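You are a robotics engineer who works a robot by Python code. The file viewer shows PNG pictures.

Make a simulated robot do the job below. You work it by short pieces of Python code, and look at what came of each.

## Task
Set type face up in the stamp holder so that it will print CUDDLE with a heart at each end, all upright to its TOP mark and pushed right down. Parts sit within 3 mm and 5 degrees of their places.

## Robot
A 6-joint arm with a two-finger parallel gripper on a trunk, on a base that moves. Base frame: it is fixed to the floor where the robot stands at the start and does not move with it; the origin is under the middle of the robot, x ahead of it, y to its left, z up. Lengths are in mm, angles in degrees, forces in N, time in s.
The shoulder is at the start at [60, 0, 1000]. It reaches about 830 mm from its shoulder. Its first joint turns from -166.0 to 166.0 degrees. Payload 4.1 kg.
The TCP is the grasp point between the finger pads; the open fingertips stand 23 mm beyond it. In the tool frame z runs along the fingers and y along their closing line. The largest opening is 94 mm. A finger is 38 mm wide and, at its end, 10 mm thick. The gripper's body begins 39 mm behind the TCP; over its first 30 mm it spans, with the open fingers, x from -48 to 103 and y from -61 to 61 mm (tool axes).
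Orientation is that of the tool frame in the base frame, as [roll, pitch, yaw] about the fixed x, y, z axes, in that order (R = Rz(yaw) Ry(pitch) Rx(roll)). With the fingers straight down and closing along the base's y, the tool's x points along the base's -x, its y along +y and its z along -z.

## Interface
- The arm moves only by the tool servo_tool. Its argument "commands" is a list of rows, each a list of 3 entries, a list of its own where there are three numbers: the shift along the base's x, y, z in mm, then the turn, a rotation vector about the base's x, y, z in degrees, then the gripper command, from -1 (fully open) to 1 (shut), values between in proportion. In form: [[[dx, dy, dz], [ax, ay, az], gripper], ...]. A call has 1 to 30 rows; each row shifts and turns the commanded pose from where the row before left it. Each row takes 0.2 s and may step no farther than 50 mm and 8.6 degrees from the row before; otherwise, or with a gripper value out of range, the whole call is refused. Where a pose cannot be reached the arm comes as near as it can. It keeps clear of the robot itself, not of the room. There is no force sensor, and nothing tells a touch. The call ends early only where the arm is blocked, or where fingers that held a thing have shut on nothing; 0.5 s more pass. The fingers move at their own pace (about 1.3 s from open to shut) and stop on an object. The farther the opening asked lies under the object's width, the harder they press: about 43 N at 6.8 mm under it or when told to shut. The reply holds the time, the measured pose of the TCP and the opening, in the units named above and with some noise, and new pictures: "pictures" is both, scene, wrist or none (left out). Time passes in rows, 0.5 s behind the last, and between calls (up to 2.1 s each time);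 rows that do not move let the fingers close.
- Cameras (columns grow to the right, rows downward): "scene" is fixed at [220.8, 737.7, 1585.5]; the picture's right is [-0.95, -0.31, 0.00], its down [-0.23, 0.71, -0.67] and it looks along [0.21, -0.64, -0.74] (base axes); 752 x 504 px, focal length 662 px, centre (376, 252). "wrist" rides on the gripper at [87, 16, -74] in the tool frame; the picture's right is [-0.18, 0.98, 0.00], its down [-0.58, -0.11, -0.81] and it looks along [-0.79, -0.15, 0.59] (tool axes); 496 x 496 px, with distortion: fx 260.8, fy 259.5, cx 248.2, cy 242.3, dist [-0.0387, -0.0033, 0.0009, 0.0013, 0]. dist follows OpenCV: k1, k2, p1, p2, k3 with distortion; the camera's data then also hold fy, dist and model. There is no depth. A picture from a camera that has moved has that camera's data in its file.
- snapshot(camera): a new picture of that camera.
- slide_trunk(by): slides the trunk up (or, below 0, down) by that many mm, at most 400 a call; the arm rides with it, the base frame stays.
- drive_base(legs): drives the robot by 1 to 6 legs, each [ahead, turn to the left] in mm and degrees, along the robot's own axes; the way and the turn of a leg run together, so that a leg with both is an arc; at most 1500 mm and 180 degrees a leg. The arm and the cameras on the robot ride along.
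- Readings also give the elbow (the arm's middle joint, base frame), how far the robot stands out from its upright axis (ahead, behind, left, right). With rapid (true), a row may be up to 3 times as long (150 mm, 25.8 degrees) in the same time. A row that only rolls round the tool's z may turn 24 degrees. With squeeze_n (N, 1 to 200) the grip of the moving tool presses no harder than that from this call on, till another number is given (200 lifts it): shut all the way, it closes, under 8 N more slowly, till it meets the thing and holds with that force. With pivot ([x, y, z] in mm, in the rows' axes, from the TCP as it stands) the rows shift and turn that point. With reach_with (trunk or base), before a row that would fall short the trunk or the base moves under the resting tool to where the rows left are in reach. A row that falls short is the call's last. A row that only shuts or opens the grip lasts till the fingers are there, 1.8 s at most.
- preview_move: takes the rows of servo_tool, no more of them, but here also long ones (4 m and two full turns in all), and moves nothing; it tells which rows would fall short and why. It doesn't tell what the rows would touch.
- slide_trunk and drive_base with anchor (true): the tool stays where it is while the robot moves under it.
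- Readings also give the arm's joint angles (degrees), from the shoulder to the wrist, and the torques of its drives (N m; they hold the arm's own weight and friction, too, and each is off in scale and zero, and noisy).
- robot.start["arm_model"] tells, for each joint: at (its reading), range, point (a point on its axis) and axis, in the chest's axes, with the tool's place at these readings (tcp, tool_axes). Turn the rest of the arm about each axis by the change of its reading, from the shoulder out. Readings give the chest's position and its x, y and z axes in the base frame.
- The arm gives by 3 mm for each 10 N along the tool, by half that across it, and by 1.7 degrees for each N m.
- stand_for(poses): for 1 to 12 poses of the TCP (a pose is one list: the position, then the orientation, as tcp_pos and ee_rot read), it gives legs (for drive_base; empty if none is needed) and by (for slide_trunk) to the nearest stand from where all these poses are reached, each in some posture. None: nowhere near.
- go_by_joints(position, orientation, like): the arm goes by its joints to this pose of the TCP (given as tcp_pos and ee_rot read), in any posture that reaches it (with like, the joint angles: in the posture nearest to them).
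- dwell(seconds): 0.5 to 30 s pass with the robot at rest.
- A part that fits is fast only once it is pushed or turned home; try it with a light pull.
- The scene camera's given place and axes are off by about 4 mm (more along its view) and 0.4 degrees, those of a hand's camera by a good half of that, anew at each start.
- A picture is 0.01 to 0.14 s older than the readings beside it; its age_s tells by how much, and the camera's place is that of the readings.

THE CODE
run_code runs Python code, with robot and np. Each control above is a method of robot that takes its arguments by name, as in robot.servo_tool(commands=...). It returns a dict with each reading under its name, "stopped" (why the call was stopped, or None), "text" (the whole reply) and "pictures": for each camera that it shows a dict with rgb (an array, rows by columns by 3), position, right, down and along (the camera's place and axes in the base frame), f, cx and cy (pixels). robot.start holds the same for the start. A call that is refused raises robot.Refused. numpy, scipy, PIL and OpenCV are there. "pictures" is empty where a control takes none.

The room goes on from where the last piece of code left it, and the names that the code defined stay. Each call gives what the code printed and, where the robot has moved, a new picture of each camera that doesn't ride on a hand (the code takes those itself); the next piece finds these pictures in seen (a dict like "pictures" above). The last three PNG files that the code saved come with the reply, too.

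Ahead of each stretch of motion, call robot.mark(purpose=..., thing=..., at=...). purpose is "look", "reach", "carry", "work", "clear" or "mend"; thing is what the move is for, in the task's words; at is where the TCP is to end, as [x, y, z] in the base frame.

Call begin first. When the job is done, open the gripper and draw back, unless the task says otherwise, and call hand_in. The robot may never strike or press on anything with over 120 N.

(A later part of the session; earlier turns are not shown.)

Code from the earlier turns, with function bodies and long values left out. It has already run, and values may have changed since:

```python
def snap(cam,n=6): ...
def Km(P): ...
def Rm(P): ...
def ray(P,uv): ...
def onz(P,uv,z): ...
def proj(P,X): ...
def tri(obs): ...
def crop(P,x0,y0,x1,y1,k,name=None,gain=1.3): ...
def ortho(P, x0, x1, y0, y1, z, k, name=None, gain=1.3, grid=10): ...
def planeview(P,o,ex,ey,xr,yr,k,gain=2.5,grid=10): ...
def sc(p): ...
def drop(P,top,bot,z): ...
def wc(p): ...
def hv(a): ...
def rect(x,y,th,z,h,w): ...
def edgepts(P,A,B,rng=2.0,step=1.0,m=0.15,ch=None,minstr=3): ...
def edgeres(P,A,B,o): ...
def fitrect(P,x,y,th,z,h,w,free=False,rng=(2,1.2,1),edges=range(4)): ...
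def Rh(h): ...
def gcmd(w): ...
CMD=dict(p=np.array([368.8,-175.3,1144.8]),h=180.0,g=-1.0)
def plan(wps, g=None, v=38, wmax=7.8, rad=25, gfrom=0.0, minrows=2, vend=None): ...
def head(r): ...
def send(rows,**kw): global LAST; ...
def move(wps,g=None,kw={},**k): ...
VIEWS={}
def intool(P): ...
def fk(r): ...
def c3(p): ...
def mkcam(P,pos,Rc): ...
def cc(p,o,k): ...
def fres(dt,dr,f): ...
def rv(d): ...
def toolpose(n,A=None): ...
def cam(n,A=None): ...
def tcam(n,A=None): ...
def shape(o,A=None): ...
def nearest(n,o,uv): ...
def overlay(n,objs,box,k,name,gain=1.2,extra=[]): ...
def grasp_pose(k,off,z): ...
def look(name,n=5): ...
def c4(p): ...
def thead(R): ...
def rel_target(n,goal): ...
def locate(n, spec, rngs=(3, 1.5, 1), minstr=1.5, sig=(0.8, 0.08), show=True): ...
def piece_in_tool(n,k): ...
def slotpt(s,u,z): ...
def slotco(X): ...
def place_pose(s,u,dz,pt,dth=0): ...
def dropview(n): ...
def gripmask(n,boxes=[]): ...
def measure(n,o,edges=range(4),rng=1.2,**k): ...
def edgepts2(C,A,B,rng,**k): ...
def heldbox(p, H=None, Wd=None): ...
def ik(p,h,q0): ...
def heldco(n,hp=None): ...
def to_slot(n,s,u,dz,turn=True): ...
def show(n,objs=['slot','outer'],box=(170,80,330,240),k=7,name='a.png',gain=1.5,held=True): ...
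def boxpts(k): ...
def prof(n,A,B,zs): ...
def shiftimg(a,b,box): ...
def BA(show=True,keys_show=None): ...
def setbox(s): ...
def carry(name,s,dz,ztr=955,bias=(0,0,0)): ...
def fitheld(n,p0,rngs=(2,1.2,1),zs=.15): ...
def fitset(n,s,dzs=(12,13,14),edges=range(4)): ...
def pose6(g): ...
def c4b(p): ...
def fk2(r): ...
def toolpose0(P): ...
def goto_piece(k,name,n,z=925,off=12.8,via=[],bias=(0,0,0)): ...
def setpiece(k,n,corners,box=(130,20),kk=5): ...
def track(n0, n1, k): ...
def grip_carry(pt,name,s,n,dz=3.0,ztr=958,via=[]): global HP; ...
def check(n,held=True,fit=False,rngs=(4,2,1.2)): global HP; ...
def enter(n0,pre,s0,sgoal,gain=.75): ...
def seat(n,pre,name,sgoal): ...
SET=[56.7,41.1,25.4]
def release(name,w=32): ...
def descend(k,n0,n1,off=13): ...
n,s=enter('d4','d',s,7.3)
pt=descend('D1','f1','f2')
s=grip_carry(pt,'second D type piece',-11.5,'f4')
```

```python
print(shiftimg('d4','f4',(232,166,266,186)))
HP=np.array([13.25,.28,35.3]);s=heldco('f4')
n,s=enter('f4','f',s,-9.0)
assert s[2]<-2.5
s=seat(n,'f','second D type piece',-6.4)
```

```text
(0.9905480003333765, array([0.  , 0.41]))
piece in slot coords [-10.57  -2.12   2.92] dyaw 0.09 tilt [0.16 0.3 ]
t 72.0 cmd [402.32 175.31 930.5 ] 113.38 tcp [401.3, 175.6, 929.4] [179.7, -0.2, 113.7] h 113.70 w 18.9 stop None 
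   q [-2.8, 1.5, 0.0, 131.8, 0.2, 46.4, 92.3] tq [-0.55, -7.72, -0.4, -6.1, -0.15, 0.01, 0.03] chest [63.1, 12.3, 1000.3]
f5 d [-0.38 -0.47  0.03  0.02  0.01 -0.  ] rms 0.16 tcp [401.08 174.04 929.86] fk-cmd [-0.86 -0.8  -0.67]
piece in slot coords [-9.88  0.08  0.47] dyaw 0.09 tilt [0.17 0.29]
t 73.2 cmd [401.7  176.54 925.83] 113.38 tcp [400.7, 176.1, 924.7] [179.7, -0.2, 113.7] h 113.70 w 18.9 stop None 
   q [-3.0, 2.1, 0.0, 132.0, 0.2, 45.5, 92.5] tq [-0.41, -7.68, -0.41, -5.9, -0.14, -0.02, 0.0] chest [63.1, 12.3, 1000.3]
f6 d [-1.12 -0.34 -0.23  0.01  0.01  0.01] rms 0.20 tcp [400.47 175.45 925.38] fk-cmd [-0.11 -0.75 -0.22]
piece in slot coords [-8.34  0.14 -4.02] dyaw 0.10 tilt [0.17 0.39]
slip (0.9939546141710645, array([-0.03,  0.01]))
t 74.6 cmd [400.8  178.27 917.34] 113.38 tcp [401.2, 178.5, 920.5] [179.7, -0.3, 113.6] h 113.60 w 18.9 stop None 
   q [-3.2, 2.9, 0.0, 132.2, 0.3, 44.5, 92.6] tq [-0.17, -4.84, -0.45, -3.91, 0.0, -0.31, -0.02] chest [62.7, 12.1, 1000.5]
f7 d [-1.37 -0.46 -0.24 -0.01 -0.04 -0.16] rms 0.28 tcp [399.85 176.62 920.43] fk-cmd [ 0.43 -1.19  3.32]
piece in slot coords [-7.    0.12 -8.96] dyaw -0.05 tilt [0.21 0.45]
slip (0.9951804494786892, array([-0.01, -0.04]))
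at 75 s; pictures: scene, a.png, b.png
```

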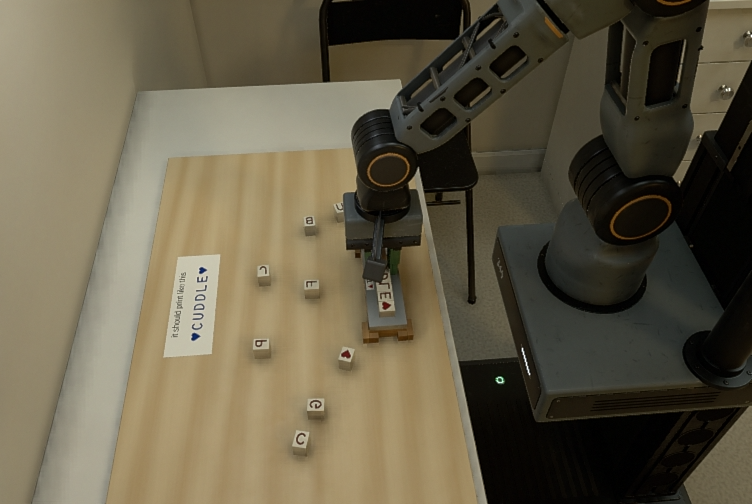

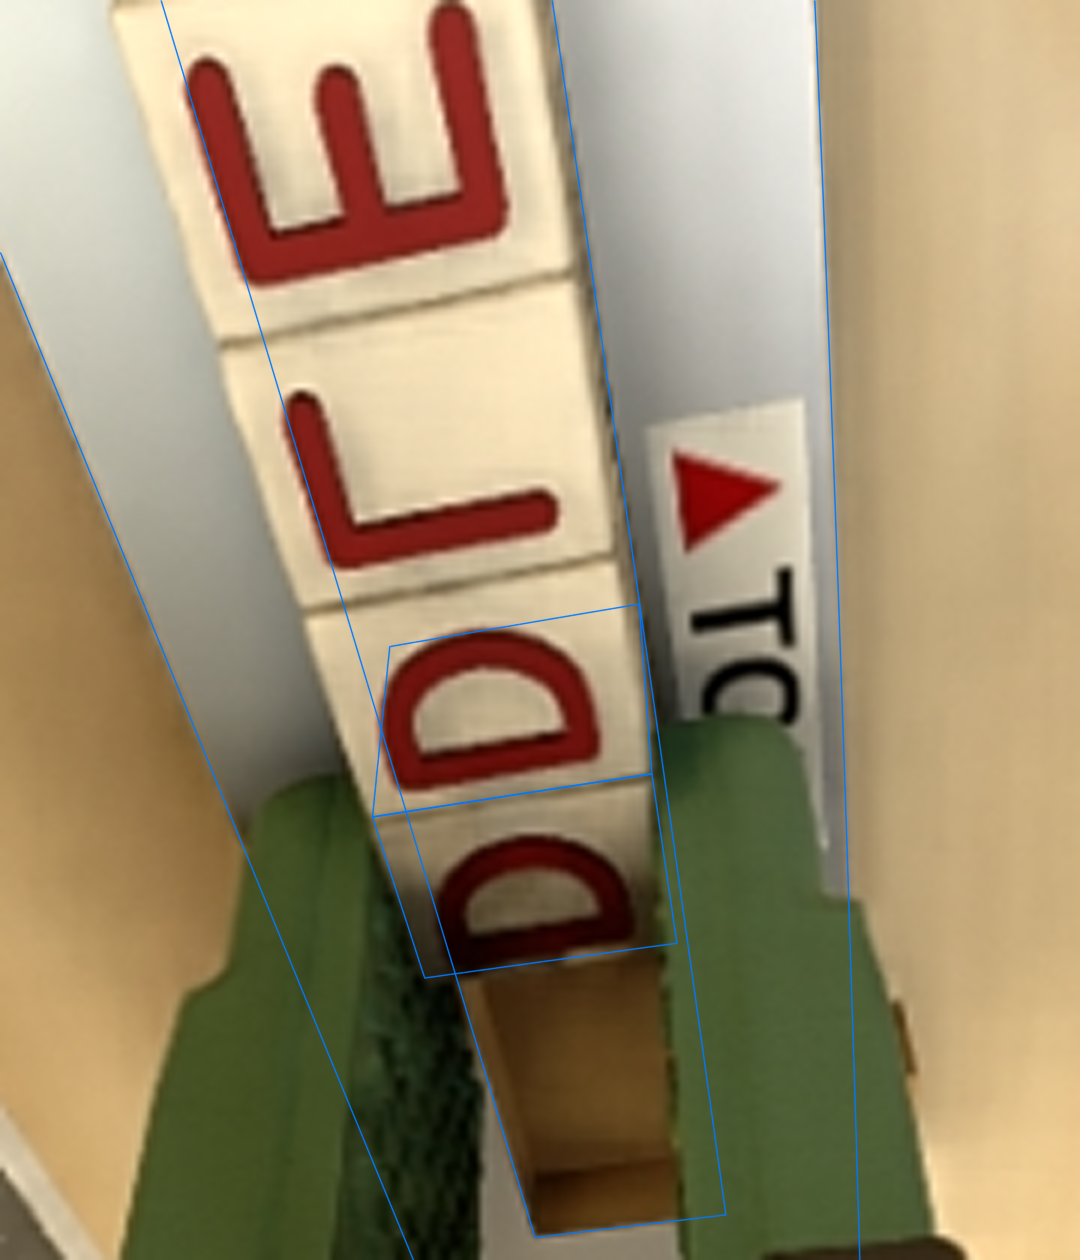

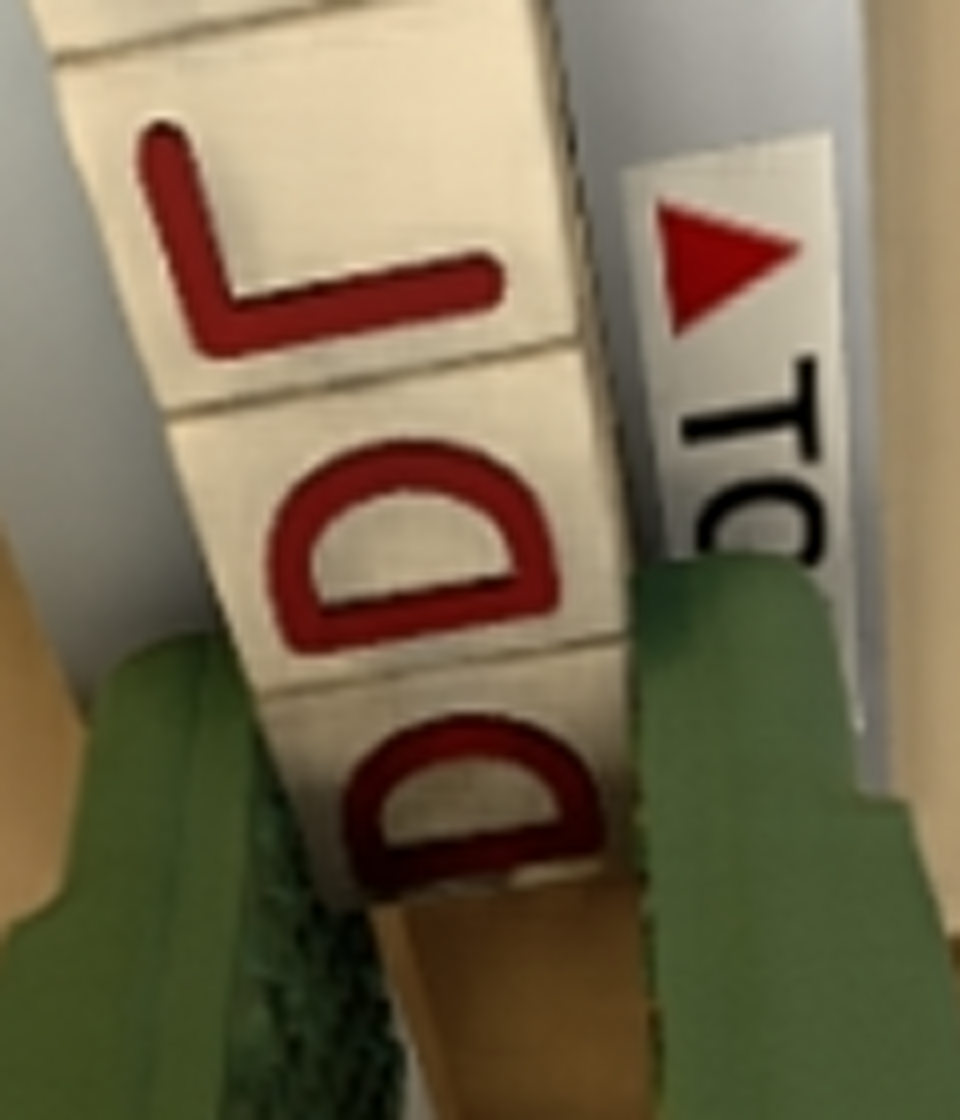

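```python
SET.append(s[0]);release('second D type piece')
goto_piece('U','U type piece','u1',z=926,via=[(*CMD['p'][:2],955,CMD['h'])],bias=(1.2,.5,0));crop(VIEWS['u1'],130,20,370,240,5,'c.png',gain=1.5);
```

```text
t 75.5 cmd [400.8  178.27 919.66] 113.38 tcp [400.8, 178.1, 918.4] [179.9, 0.1, 113.3] h 113.30 w 31.8 stop None 
   q [-3.4, 3.1, 0.0, 132.2, 0.0, 44.7, 93.2] tq [-0.31, -8.49, -0.42, -6.05, -0.14, 0.08, 0.03] chest [63.0, 12.3, 1000.3]
14 every row is in reach
t 78.8 cmd [485.1   75.08 926.  ] 39.05 tcp [484.7, 75.4, 923.9] [-179.9, 0.1, 39.3] h 39.30 w 31.8 stop None 
   q [17.1, 11.0, 0.0, 121.0, 0.1, 48.1, 146.8] tq [-0.2, -10.95, -0.48, -6.16, -0.16, 0.15, -0.04] chest [63.1, 12.3, 1000.4]
at 79 s; pictures: scene, a.png, c.png
```

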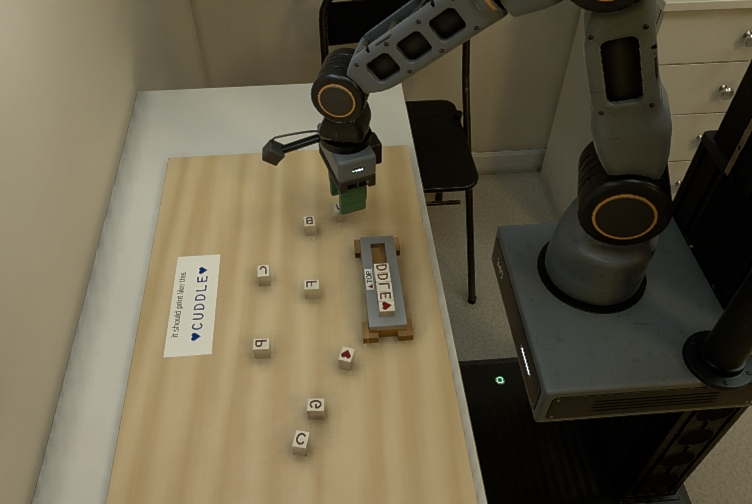

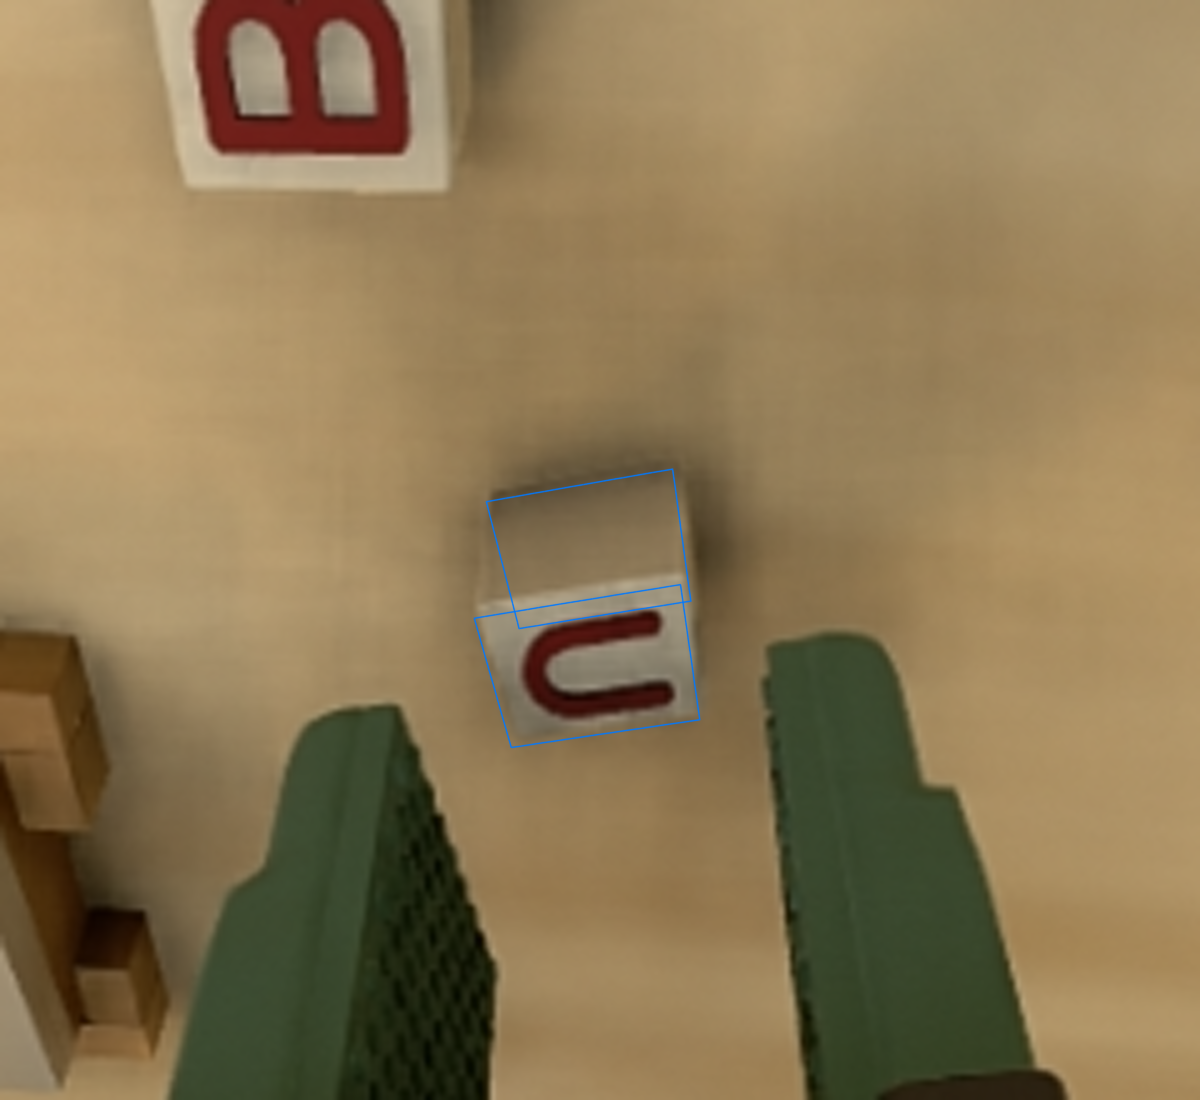

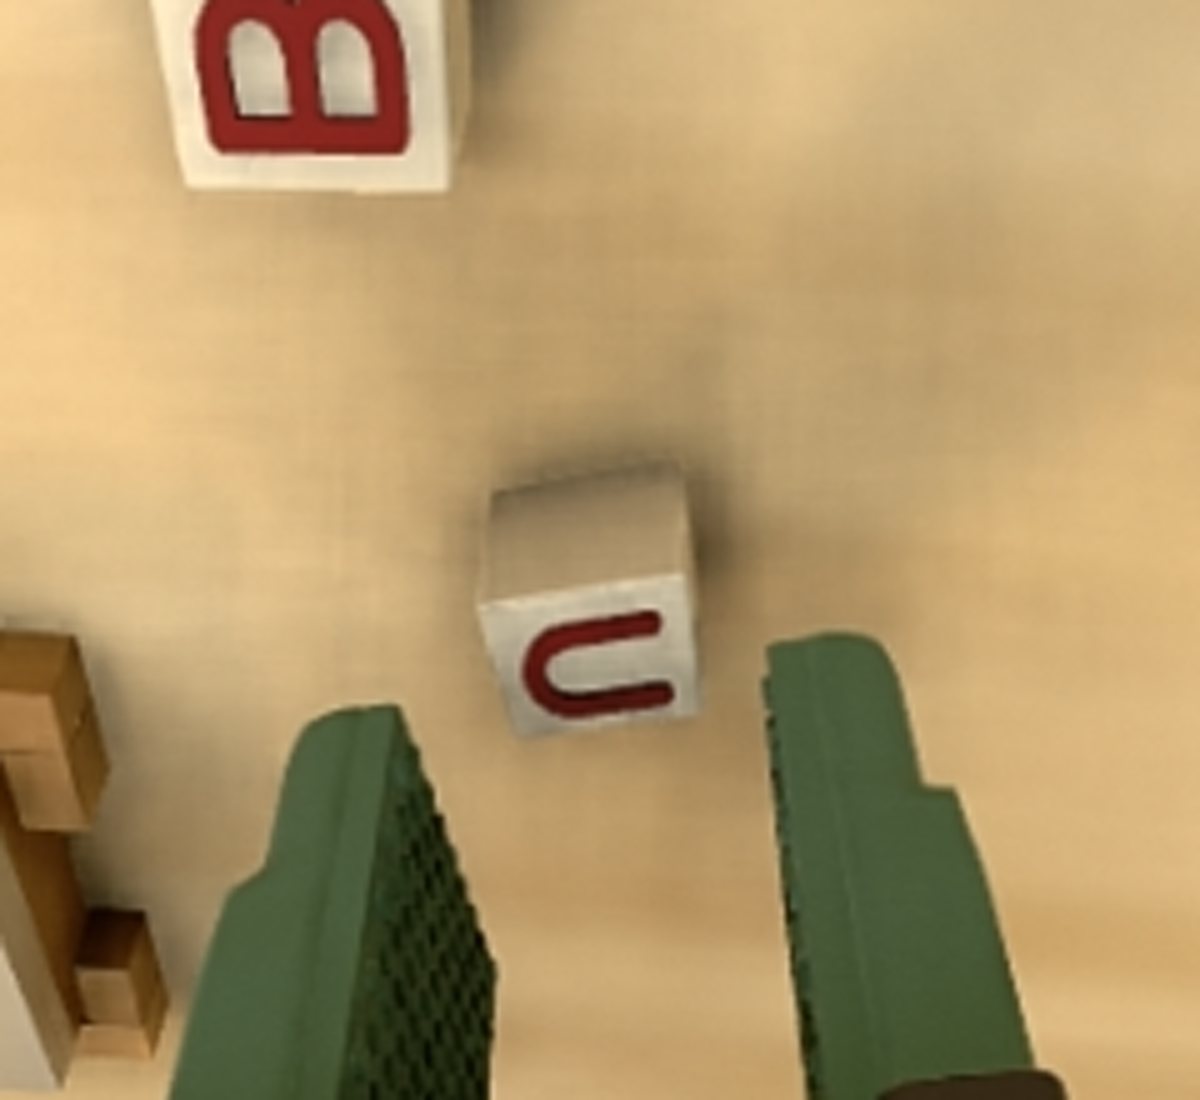

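```python
def grip_carry(pt,name,s,n,dz=3.0,ztr=956,via=[],ub=1.3):
    global HP
    r=send([[[0,0,0],[0,0,0],1.0]]);assert 17<r['gripper_width']<20.5
    look(n+'g');HP=np.array([pt[0]+.3,.28,pt[2]]);hp=fitheld(n+'g',HP)
    g=place_pose(s,ub,dz,HP)
    robot.mark(purpose='carry',thing=name,at=[*(np.array(g[:2])+(4 if dz<6 else 0)*hv(113.5)[:2]),920.5])
    r=move([(*CMD['p'][:2],ztr,CMD['h'])]+via+[(g[0],g[1],ztr,g[3]),g],rad=18)
    s=check(n);hp=fitheld(n,HP);show(n,box=(160,30,340,240),k=6);return s
setpiece('U','u1',[(478,606),(685,573),(701,712),(518,737)])
pt=descend('U','u1','u2')
assert 11.5<pt[0]<15 and abs(pt[1])<3 and 33.3<pt[2]<37
s=grip_carry(pt,'U type piece',-27.5,'u4')
```

```text
U [493.85  82.65 -50.95] -> [495.06  82.79 890.56] -51.474712265277844 size 19.175581693553813 15.499500391562238 edge fit (array([495.2 ,  83.18, -51.64]), np.float64(0.27316989696903293), [29, 18, 2, 16]) (array([12.31,  0.3 , 55.27]), np.float64(-0.7818708252827946))
t 80.2 cmd [484.69  74.71 905.5 ] 38.27 tcp [483.6, 75.6, 903.6] [-179.9, 0.2, 38.3] h 38.30 w 31.8 stop None 
   q [17.1, 13.3, 0.0, 122.3, 0.1, 44.5, 147.7] tq [-0.12, -10.44, -0.41, -5.87, -0.13, -0.06, -0.04] chest [63.0, 12.3, 1000.3]
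track 0.98 [-0.17  0.5 ]
in tool [13.77  0.51 34.28] 0.12266536086480073
t 81.0 cmd [484.69  74.71 905.5 ] 38.27 tcp [483.5, 75.6, 903.6] [-179.9, 0.2, 38.3] h 38.30 w 18.6 stop None 
   q [17.1, 13.3, 0.0, 122.3, 0.0, 44.5, 147.8] tq [-0.31, -10.58, -0.48, -5.92, -0.11, -0.01, 0.0] chest [63.0, 12.3, 1000.4]
held [14.48  0.42 34.28] rms 0.60 [(25, 1.35), (11, 0.09), (11, -0.26), (17, -0.32)]
t 84.3 cmd [409.64 157.77 931.41] 113.46 tcp [409.0, 159.7, 933.6] [179.9, -0.1, 113.4] h 113.40 w 18.6 stop None 
   q [0.3, 1.3, 0.0, 131.3, 0.1, 47.2, 89.4] tq [0.12, -8.38, -0.46, -6.08, -0.14, 0.03, -0.01] chest [63.0, 12.3, 1000.4]
u4 d [-1.49 -0.61 -0.76  0.02 -0.02 -0.05] rms 0.26 tcp [408.04 158.6  932.65] fk-cmd [-0.11  1.44  2.  ]
piece in slot coords [-26.06   0.32   4.26] dyaw -0.09 tilt [0.08 0.22]
held [14.34  0.47 34.23] rms 0.66 [(33, 0.98), (11, 0.26), (11, -0.34), (12, -0.25)]
at 84 s; pictures: scene, b.png, a.png
```

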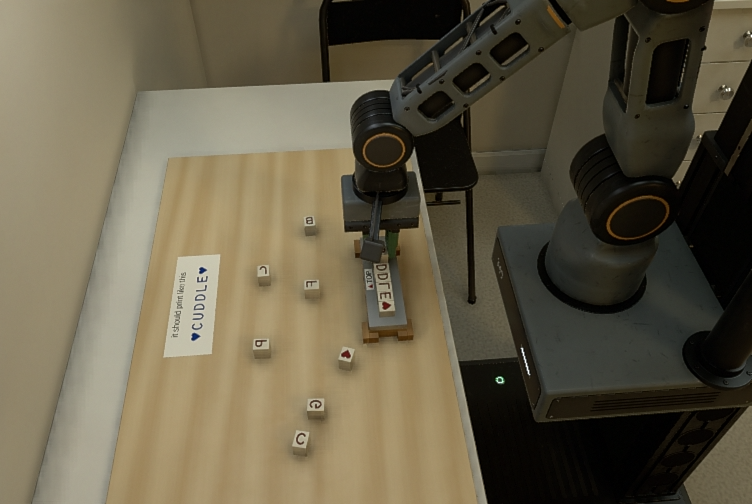

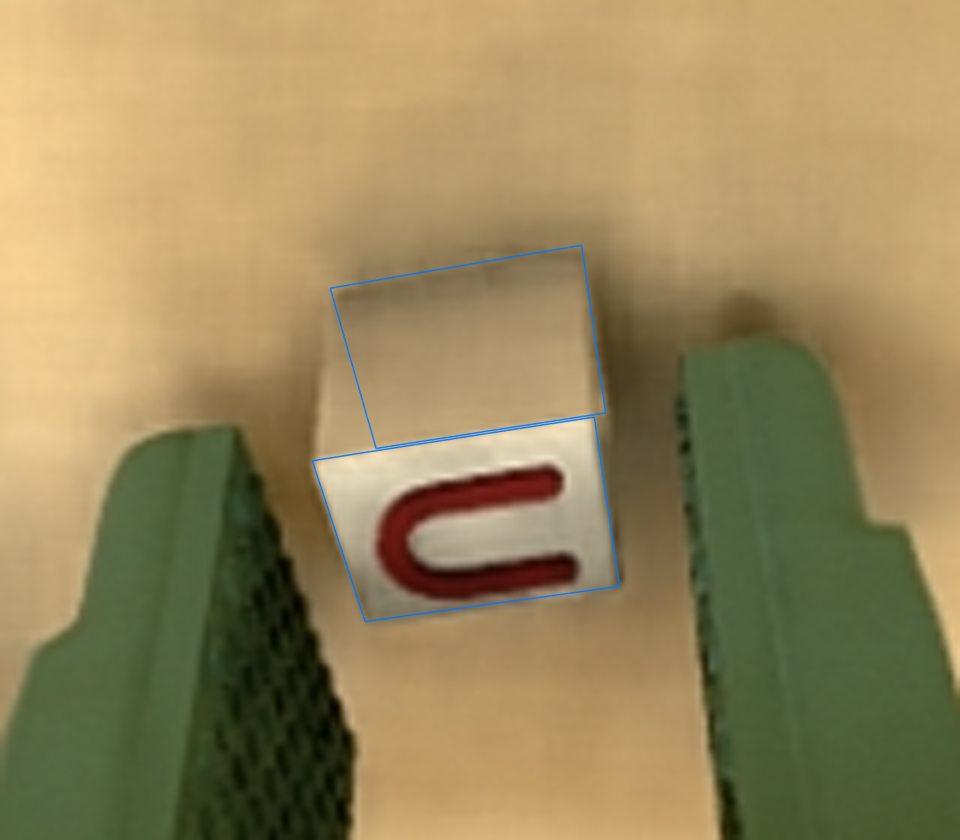

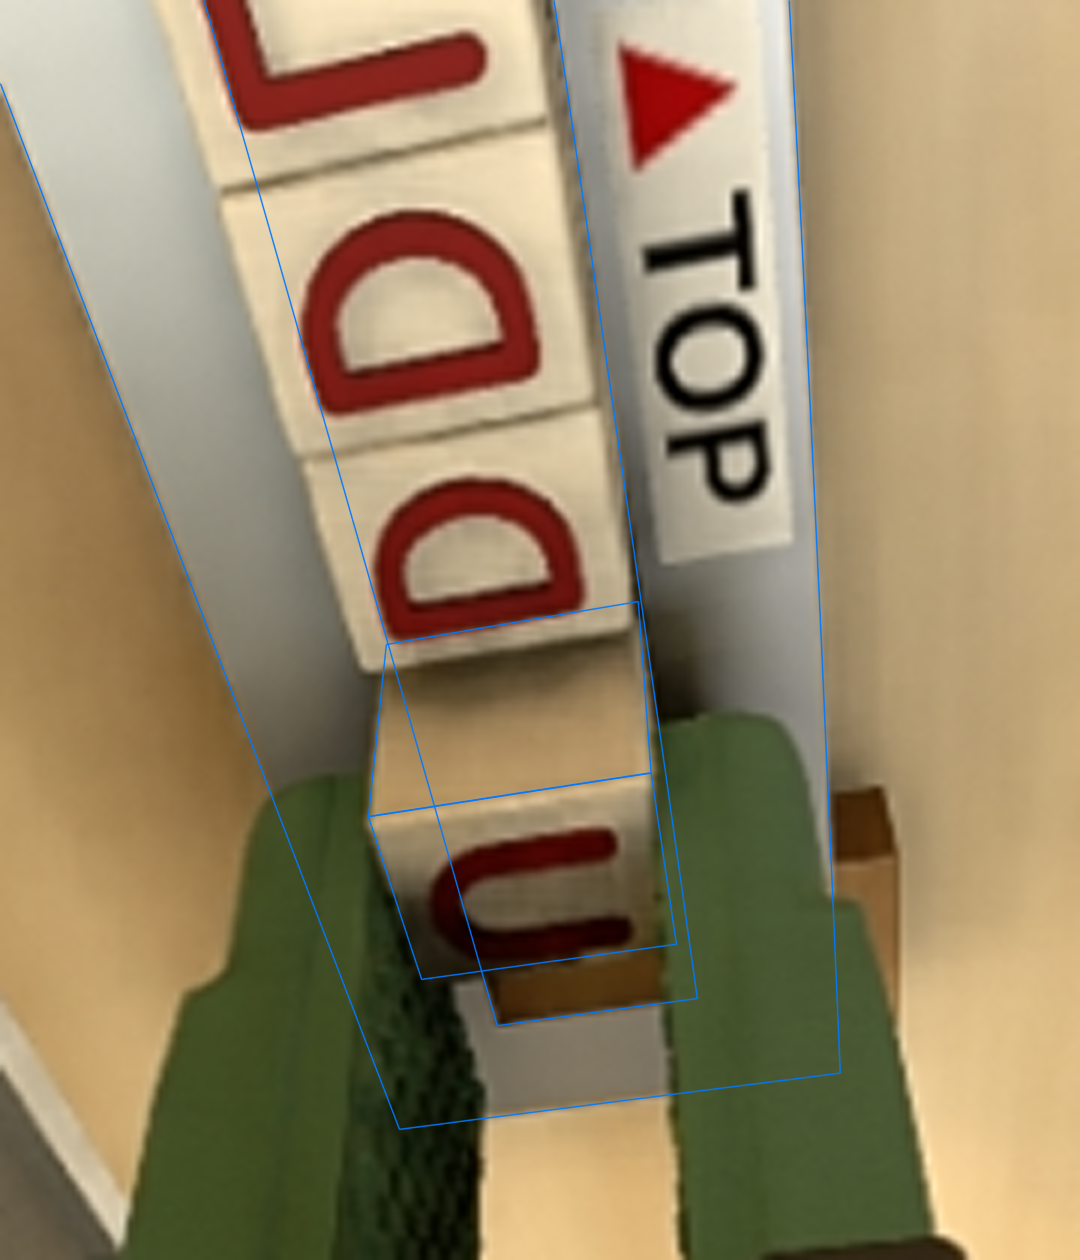

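```python
n,s=enter('u4','u',s,-25.3,gain=1)
assert s[2]<-2.5
s=seat(n,'u','U type piece',-22.3)
```

```text
t 85.1 cmd [409.05 158.34 928.06] 113.56 tcp [407.3, 159.3, 928.1] [179.8, -0.1, 113.3] h 113.30 w 18.6 stop None 
   q [0.3, 1.8, 0.0, 131.8, 0.1, 46.2, 89.4] tq [-0.43, -6.94, -0.42, -5.38, -0.09, 0.15, 0.02] chest [63.0, 12.3, 1000.4]
u5 d [-1.54 -0.57 -0.26 -0.03 -0.03 -0.19] rms 0.25 tcp [407.22 158.31 928.05] fk-cmd [-0.29  0.54  0.25]
piece in slot coords [-26.02  -0.51  -0.36] dyaw -0.23 tilt [0.03 0.22]
t 86.3 cmd [409.03 159.67 924.21] 113.56 tcp [407.3, 160.8, 924.3] [179.9, -0.1, 113.3] h 113.30 w 18.6 stop None 
   q [0.0, 2.3, 0.0, 132.0, 0.1, 45.5, 89.7] tq [-0.4, -7.51, -0.47, -5.97, -0.13, 0.06, 0.02] chest [63.1, 12.3, 1000.3]
u6 d [-1.24 -0.46 -0.23  0.01 -0.02 -0.05] rms 0.23 tcp [407.13 160.01 924.27] fk-cmd [-0.66  0.8   0.29]
piece in slot coords [-24.41   0.04  -4.13] dyaw -0.09 tilt [0.07 0.22]
slip (0.9943034749095148, array([-0.  , -0.06]))
t 87.8 cmd [408.15 161.58 915.84] 113.56 tcp [407.2, 162.1, 918.5] [179.7, -0.3, 113.6] h 113.60 w 18.6 stop None 
   q [-0.2, 3.0, 0.0, 132.3, 0.4, 44.4, 89.7] tq [-0.19, -2.99, -0.49, -2.78, 0.03, -0.35, -0.03] chest [62.5, 11.9, 1000.5]
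u7 d [-0.95 -0.49 -0.26  0.    0.01  0.04] rms 0.14 tcp [406.57 161.34 919.49] fk-cmd [-0.64  0.25  3.91]
piece in slot coords [-22.83   0.11  -8.85] dyaw -0.02 tilt [0.29 0.34]
slip (0.9985505018330312, array([-0.05, -0.03]))
at 88 s; pictures: scene, a.png, b.png
```

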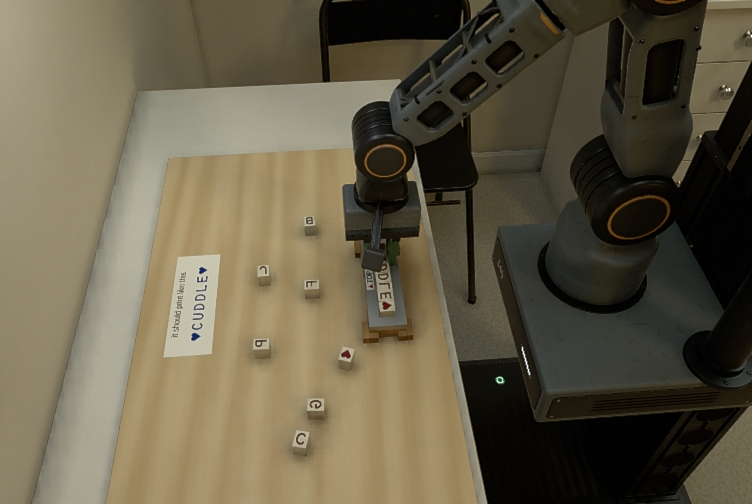

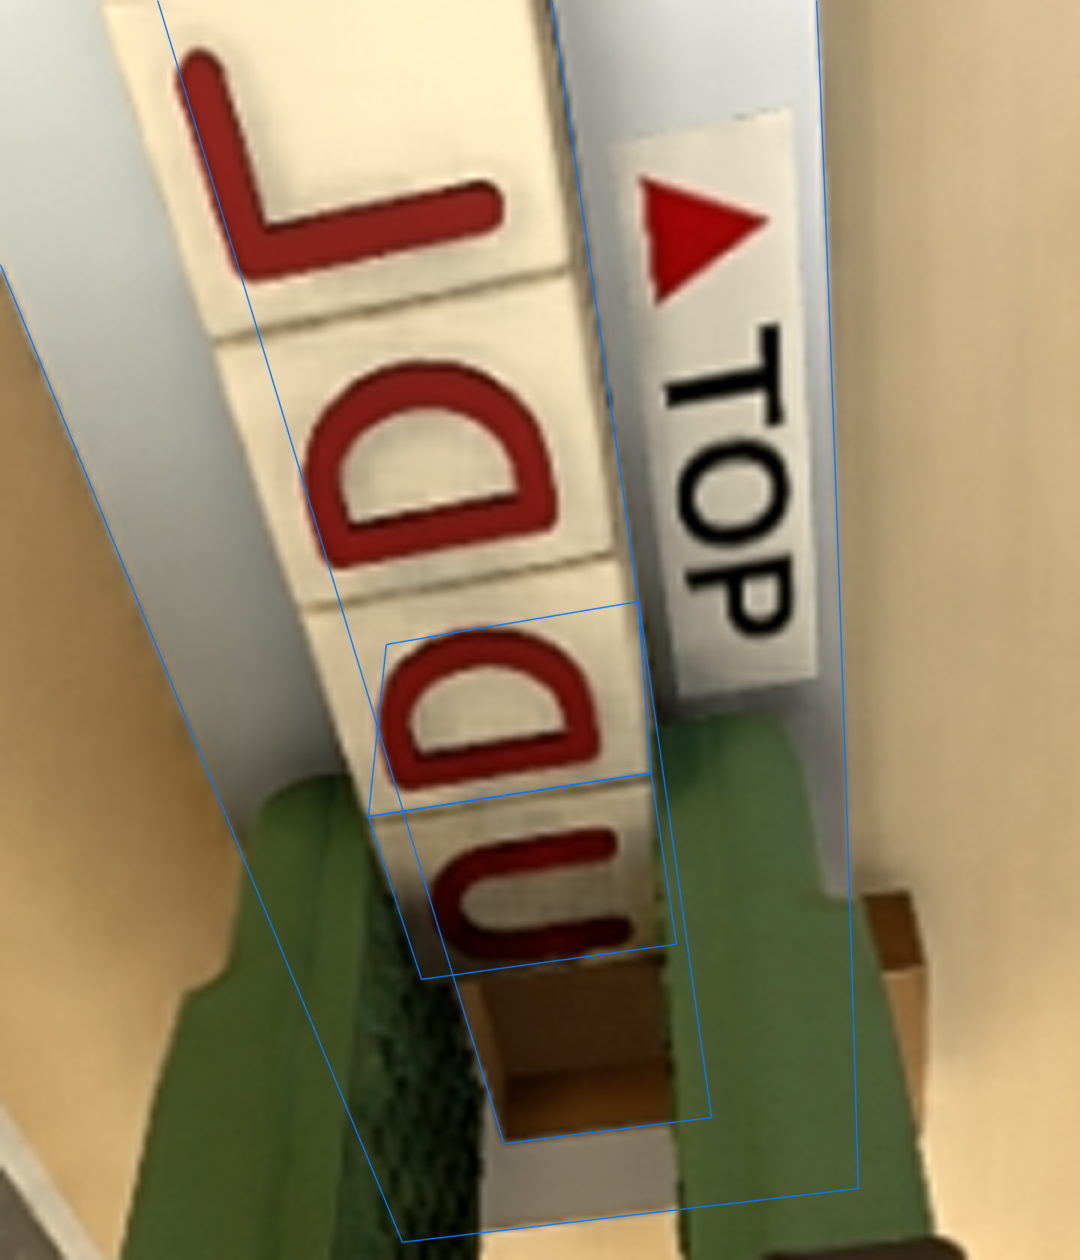

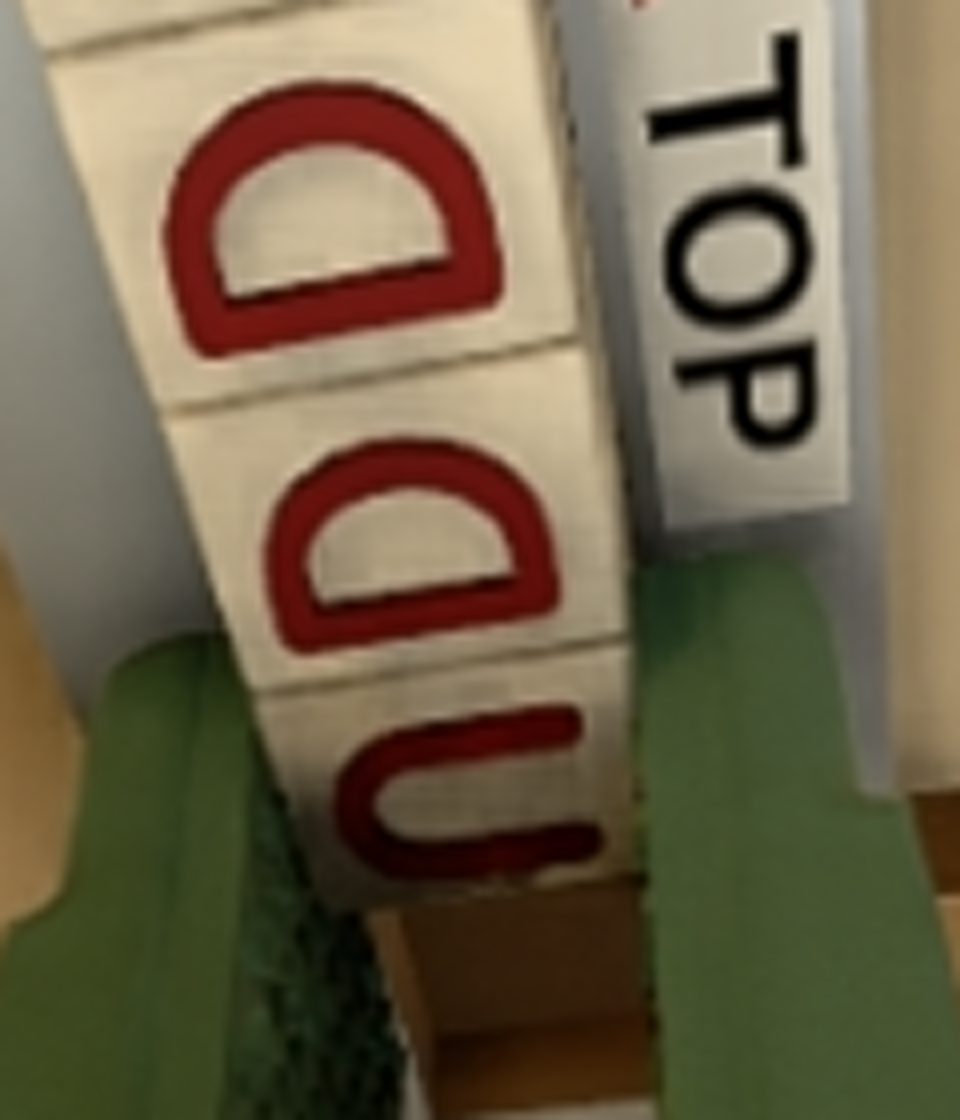

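```python
SET.append(s[0]);release('U type piece')
goto_piece('C','C type piece','c1',z=926,via=[(*CMD['p'][:2],958,CMD['h'])],bias=(1.0,1.0,0));crop(VIEWS['c1'],130,20,370,240,5,'c.png',gain=1.5);
```

```text
t 88.7 cmd [408.15 161.58 918.75] 113.56 tcp [405.8, 162.7, 917.8] [179.8, -0.2, 113.5] h 113.50 w 31.6 stop None 
   q [-0.3, 2.9, 0.0, 132.6, 0.3, 44.2, 89.9] tq [-0.62, -7.56, -0.44, -6.28, -0.18, 0.05, 0.03] chest [63.1, 12.3, 1000.3]
14 every row is in reach
t 91.9 cmd [420.54 446.59 926.  ] 189.21 tcp [420.8, 448.3, 925.2] [180.0, 0.1, -170.9] h 189.10 w 31.6 stop None 
   q [-30.6, 33.4, 0.0, 86.8, -0.1, 59.7, 44.7] tq [0.06, -16.76, -0.43, -6.72, -0.06, -0.03, 0.03] chest [63.1, 12.4, 1000.4]
at 92 s; pictures: scene, a.png, c.png
```

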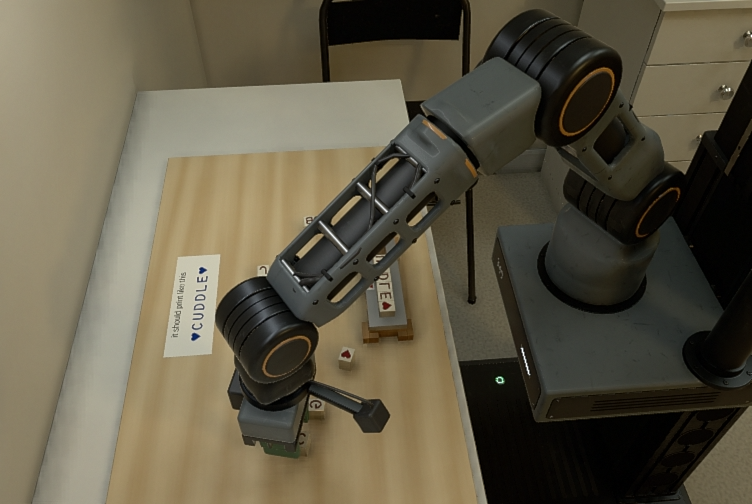

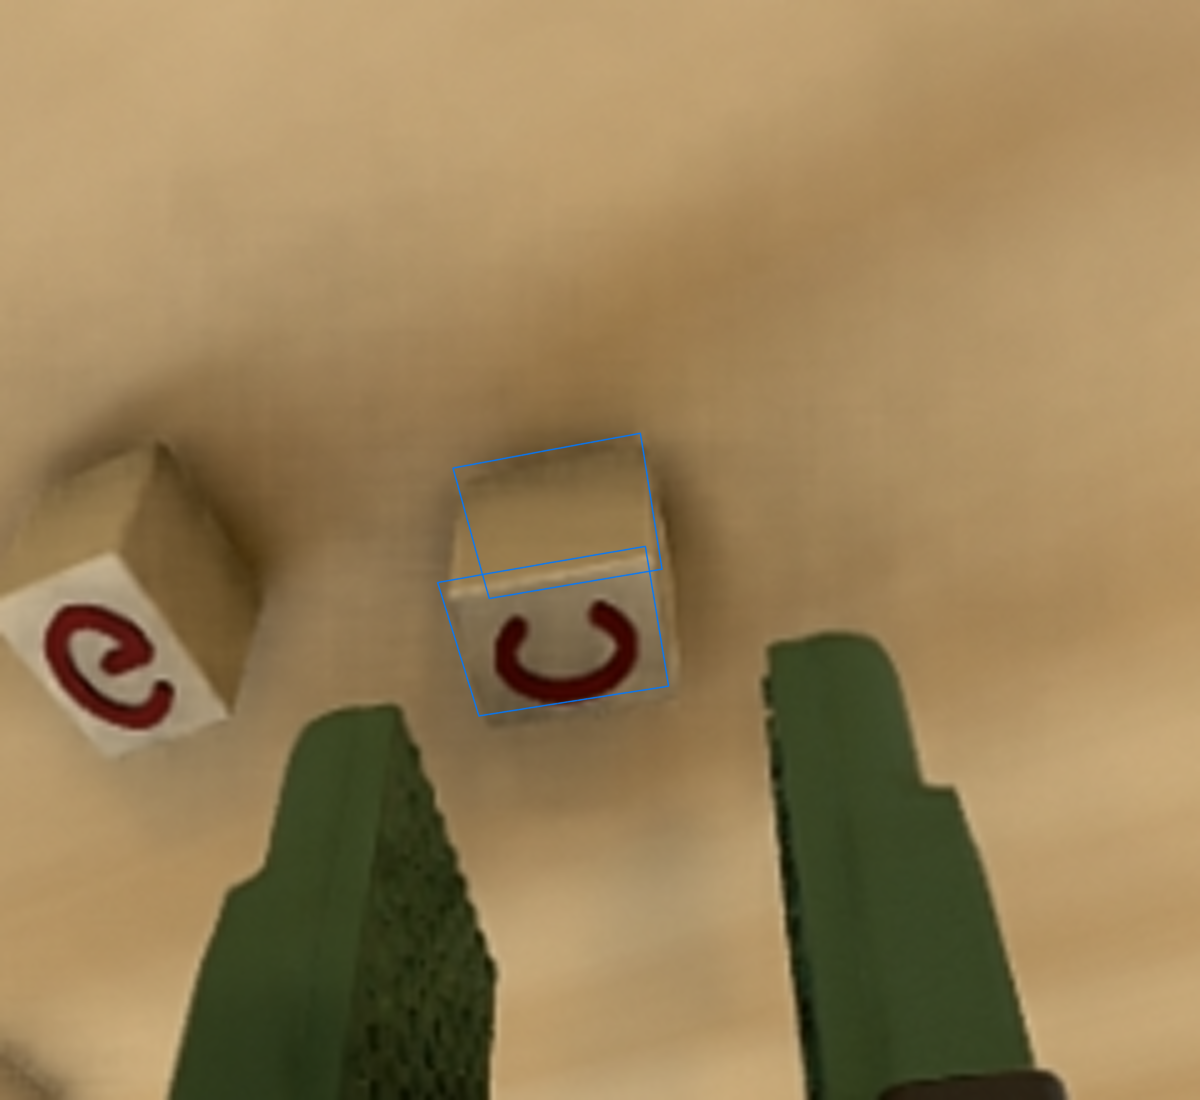

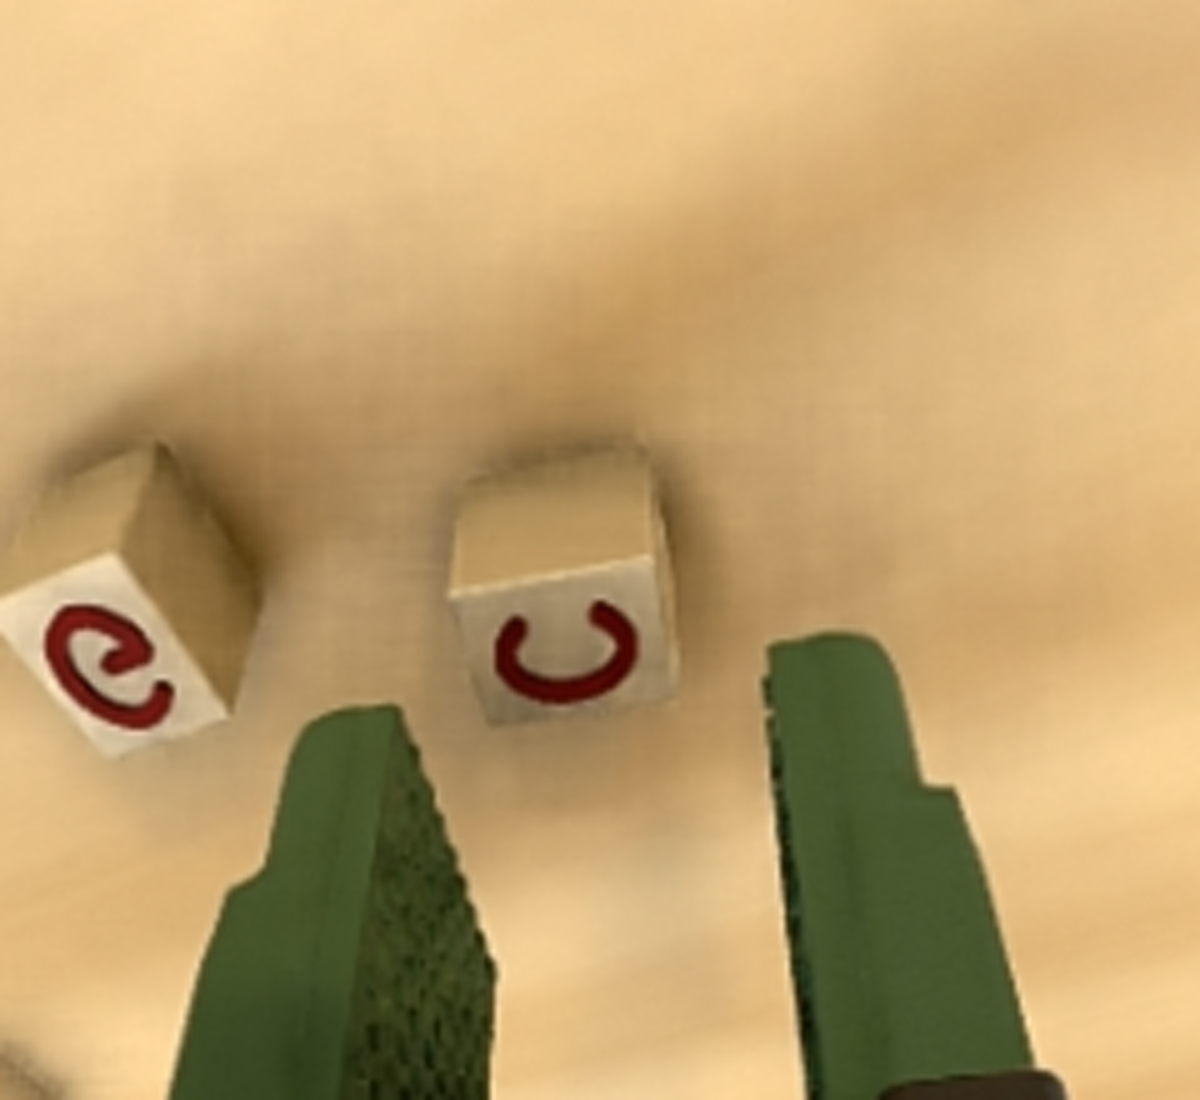

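```python
setpiece('C','c1',[(449,594),(653,557),(677,697),(491,726)])
pt=descend('C','c1','c2')
assert 11.5<pt[0]<15 and abs(pt[1])<3 and 33.3<pt[2]<37
def grip_carry(pt,name,s,n,dz=3.0,ztr=968,ub=1.0):
    global HP
    r=send([[[0,0,0],[0,0,0],1.0]]);assert 17<r['gripper_width']<20.5
    look(n+'g');HP=np.array([pt[0]+.3,.28,pt[2]]);hp=fitheld(n+'g',HP)
    g=place_pose(s,ub,dz,HP)
    robot.mark(purpose='carry',thing=name,at=[*(np.array(g[:2])+(4 if s>-50 else 2)*hv(113.5)[:2]),920.5])
    rows,_,_=plan([(*CMD['p'][:2],958,CMD['h']),(g[0],g[1],ztr,g[3]),g],rad=14,v=34)
    path=CMD['p']+np.cumsum([q[0] for q in rows],0);co=np.array([slotco(p+Rh(g[3])@HP) for p in path[-5:]]);print(co)
    send(rows)
    s=check(n);hp=fitheld(n,HP);show(n,box=(160,30,340,240),k=6);return s
s=grip_carry(pt,'C type piece',-44,'c4')
```

```text
C [406.9  443.54  99.21] -> [408.19 444.5  890.56] 99.50958867600235 size 19.380994242358454 15.583126119739585 edge fit (array([408.6 , 444.21, 100.68]), np.float64(0.2670974049845245), [22, 11, 17, 17]) (array([13.05, -2.4 , 56.65]), np.float64(0.9519623332423635))
t 93.2 cmd [421.04 445.21 904.59] 190.16 tcp [420.2, 446.3, 904.6] [-180.0, 0.1, -170.1] h 189.90 w 31.6 stop None 
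   q [-30.5, 34.8, 0.0, 88.4, -0.1, 56.7, 43.7] tq [-0.16, -15.97, -0.43, -7.12, -0.11, 0.17, -0.02] chest [63.0, 12.4, 1000.4]
track 0.99 [0.   0.17]
in tool [12.39 -0.31 35.71] 0.047524163839312905
t 94.2 cmd [421.04 445.21 904.59] 190.16 tcp [420.2, 446.4, 904.5] [-180.0, 0.1, -170.1] h 189.90 w 19.2 stop None 
   q [-30.5, 34.8, 0.0, 88.4, -0.1, 56.7, 43.7] tq [-0.2, -16.53, -0.47, -6.79, -0.12, 0.07, 0.0] chest [63.0, 12.4, 1000.3]
held [13.18  0.27 35.64] rms 1.00 [(25, 0.34), (11, 0.29), (8, -0.37), (7, 1.06)]
[[  1.91  21.96  36.48]
 [-25.15   9.6   37.47]
 [-43.93   1.03  26.56]
 [-44.     1.     8.89]
 [-44.     1.     3.  ]]
t 97.7 cmd [415.38 143.78 932.84] 113.46 tcp [414.1, 146.8, 932.7] [179.9, 0.1, 113.7] h 113.70 w 19.2 stop None 
   q [2.9, 1.3, 0.0, 131.3, -0.1, 47.3, 86.8] tq [-0.16, -7.86, -0.44, -5.96, -0.11, -0.07, -0.02] chest [63.0, 12.3, 1000.4]
c4 d [-0.38 -0.29 -0.27  0.01  0.01  0.01] rms 0.14 tcp [414.31 145.05 933.15] fk-cmd [-0.69  1.55  0.58]
piece in slot coords [-42.46   0.56   3.29] dyaw 0.11 tilt [-0.07  0.09]
held [12.69  0.02 35.62] rms 0.60 [(16, -0.58), (11, 0.31), (5, -0.31), (26, 0.4)]
at 98 s; pictures: scene, b.png, a.png
```

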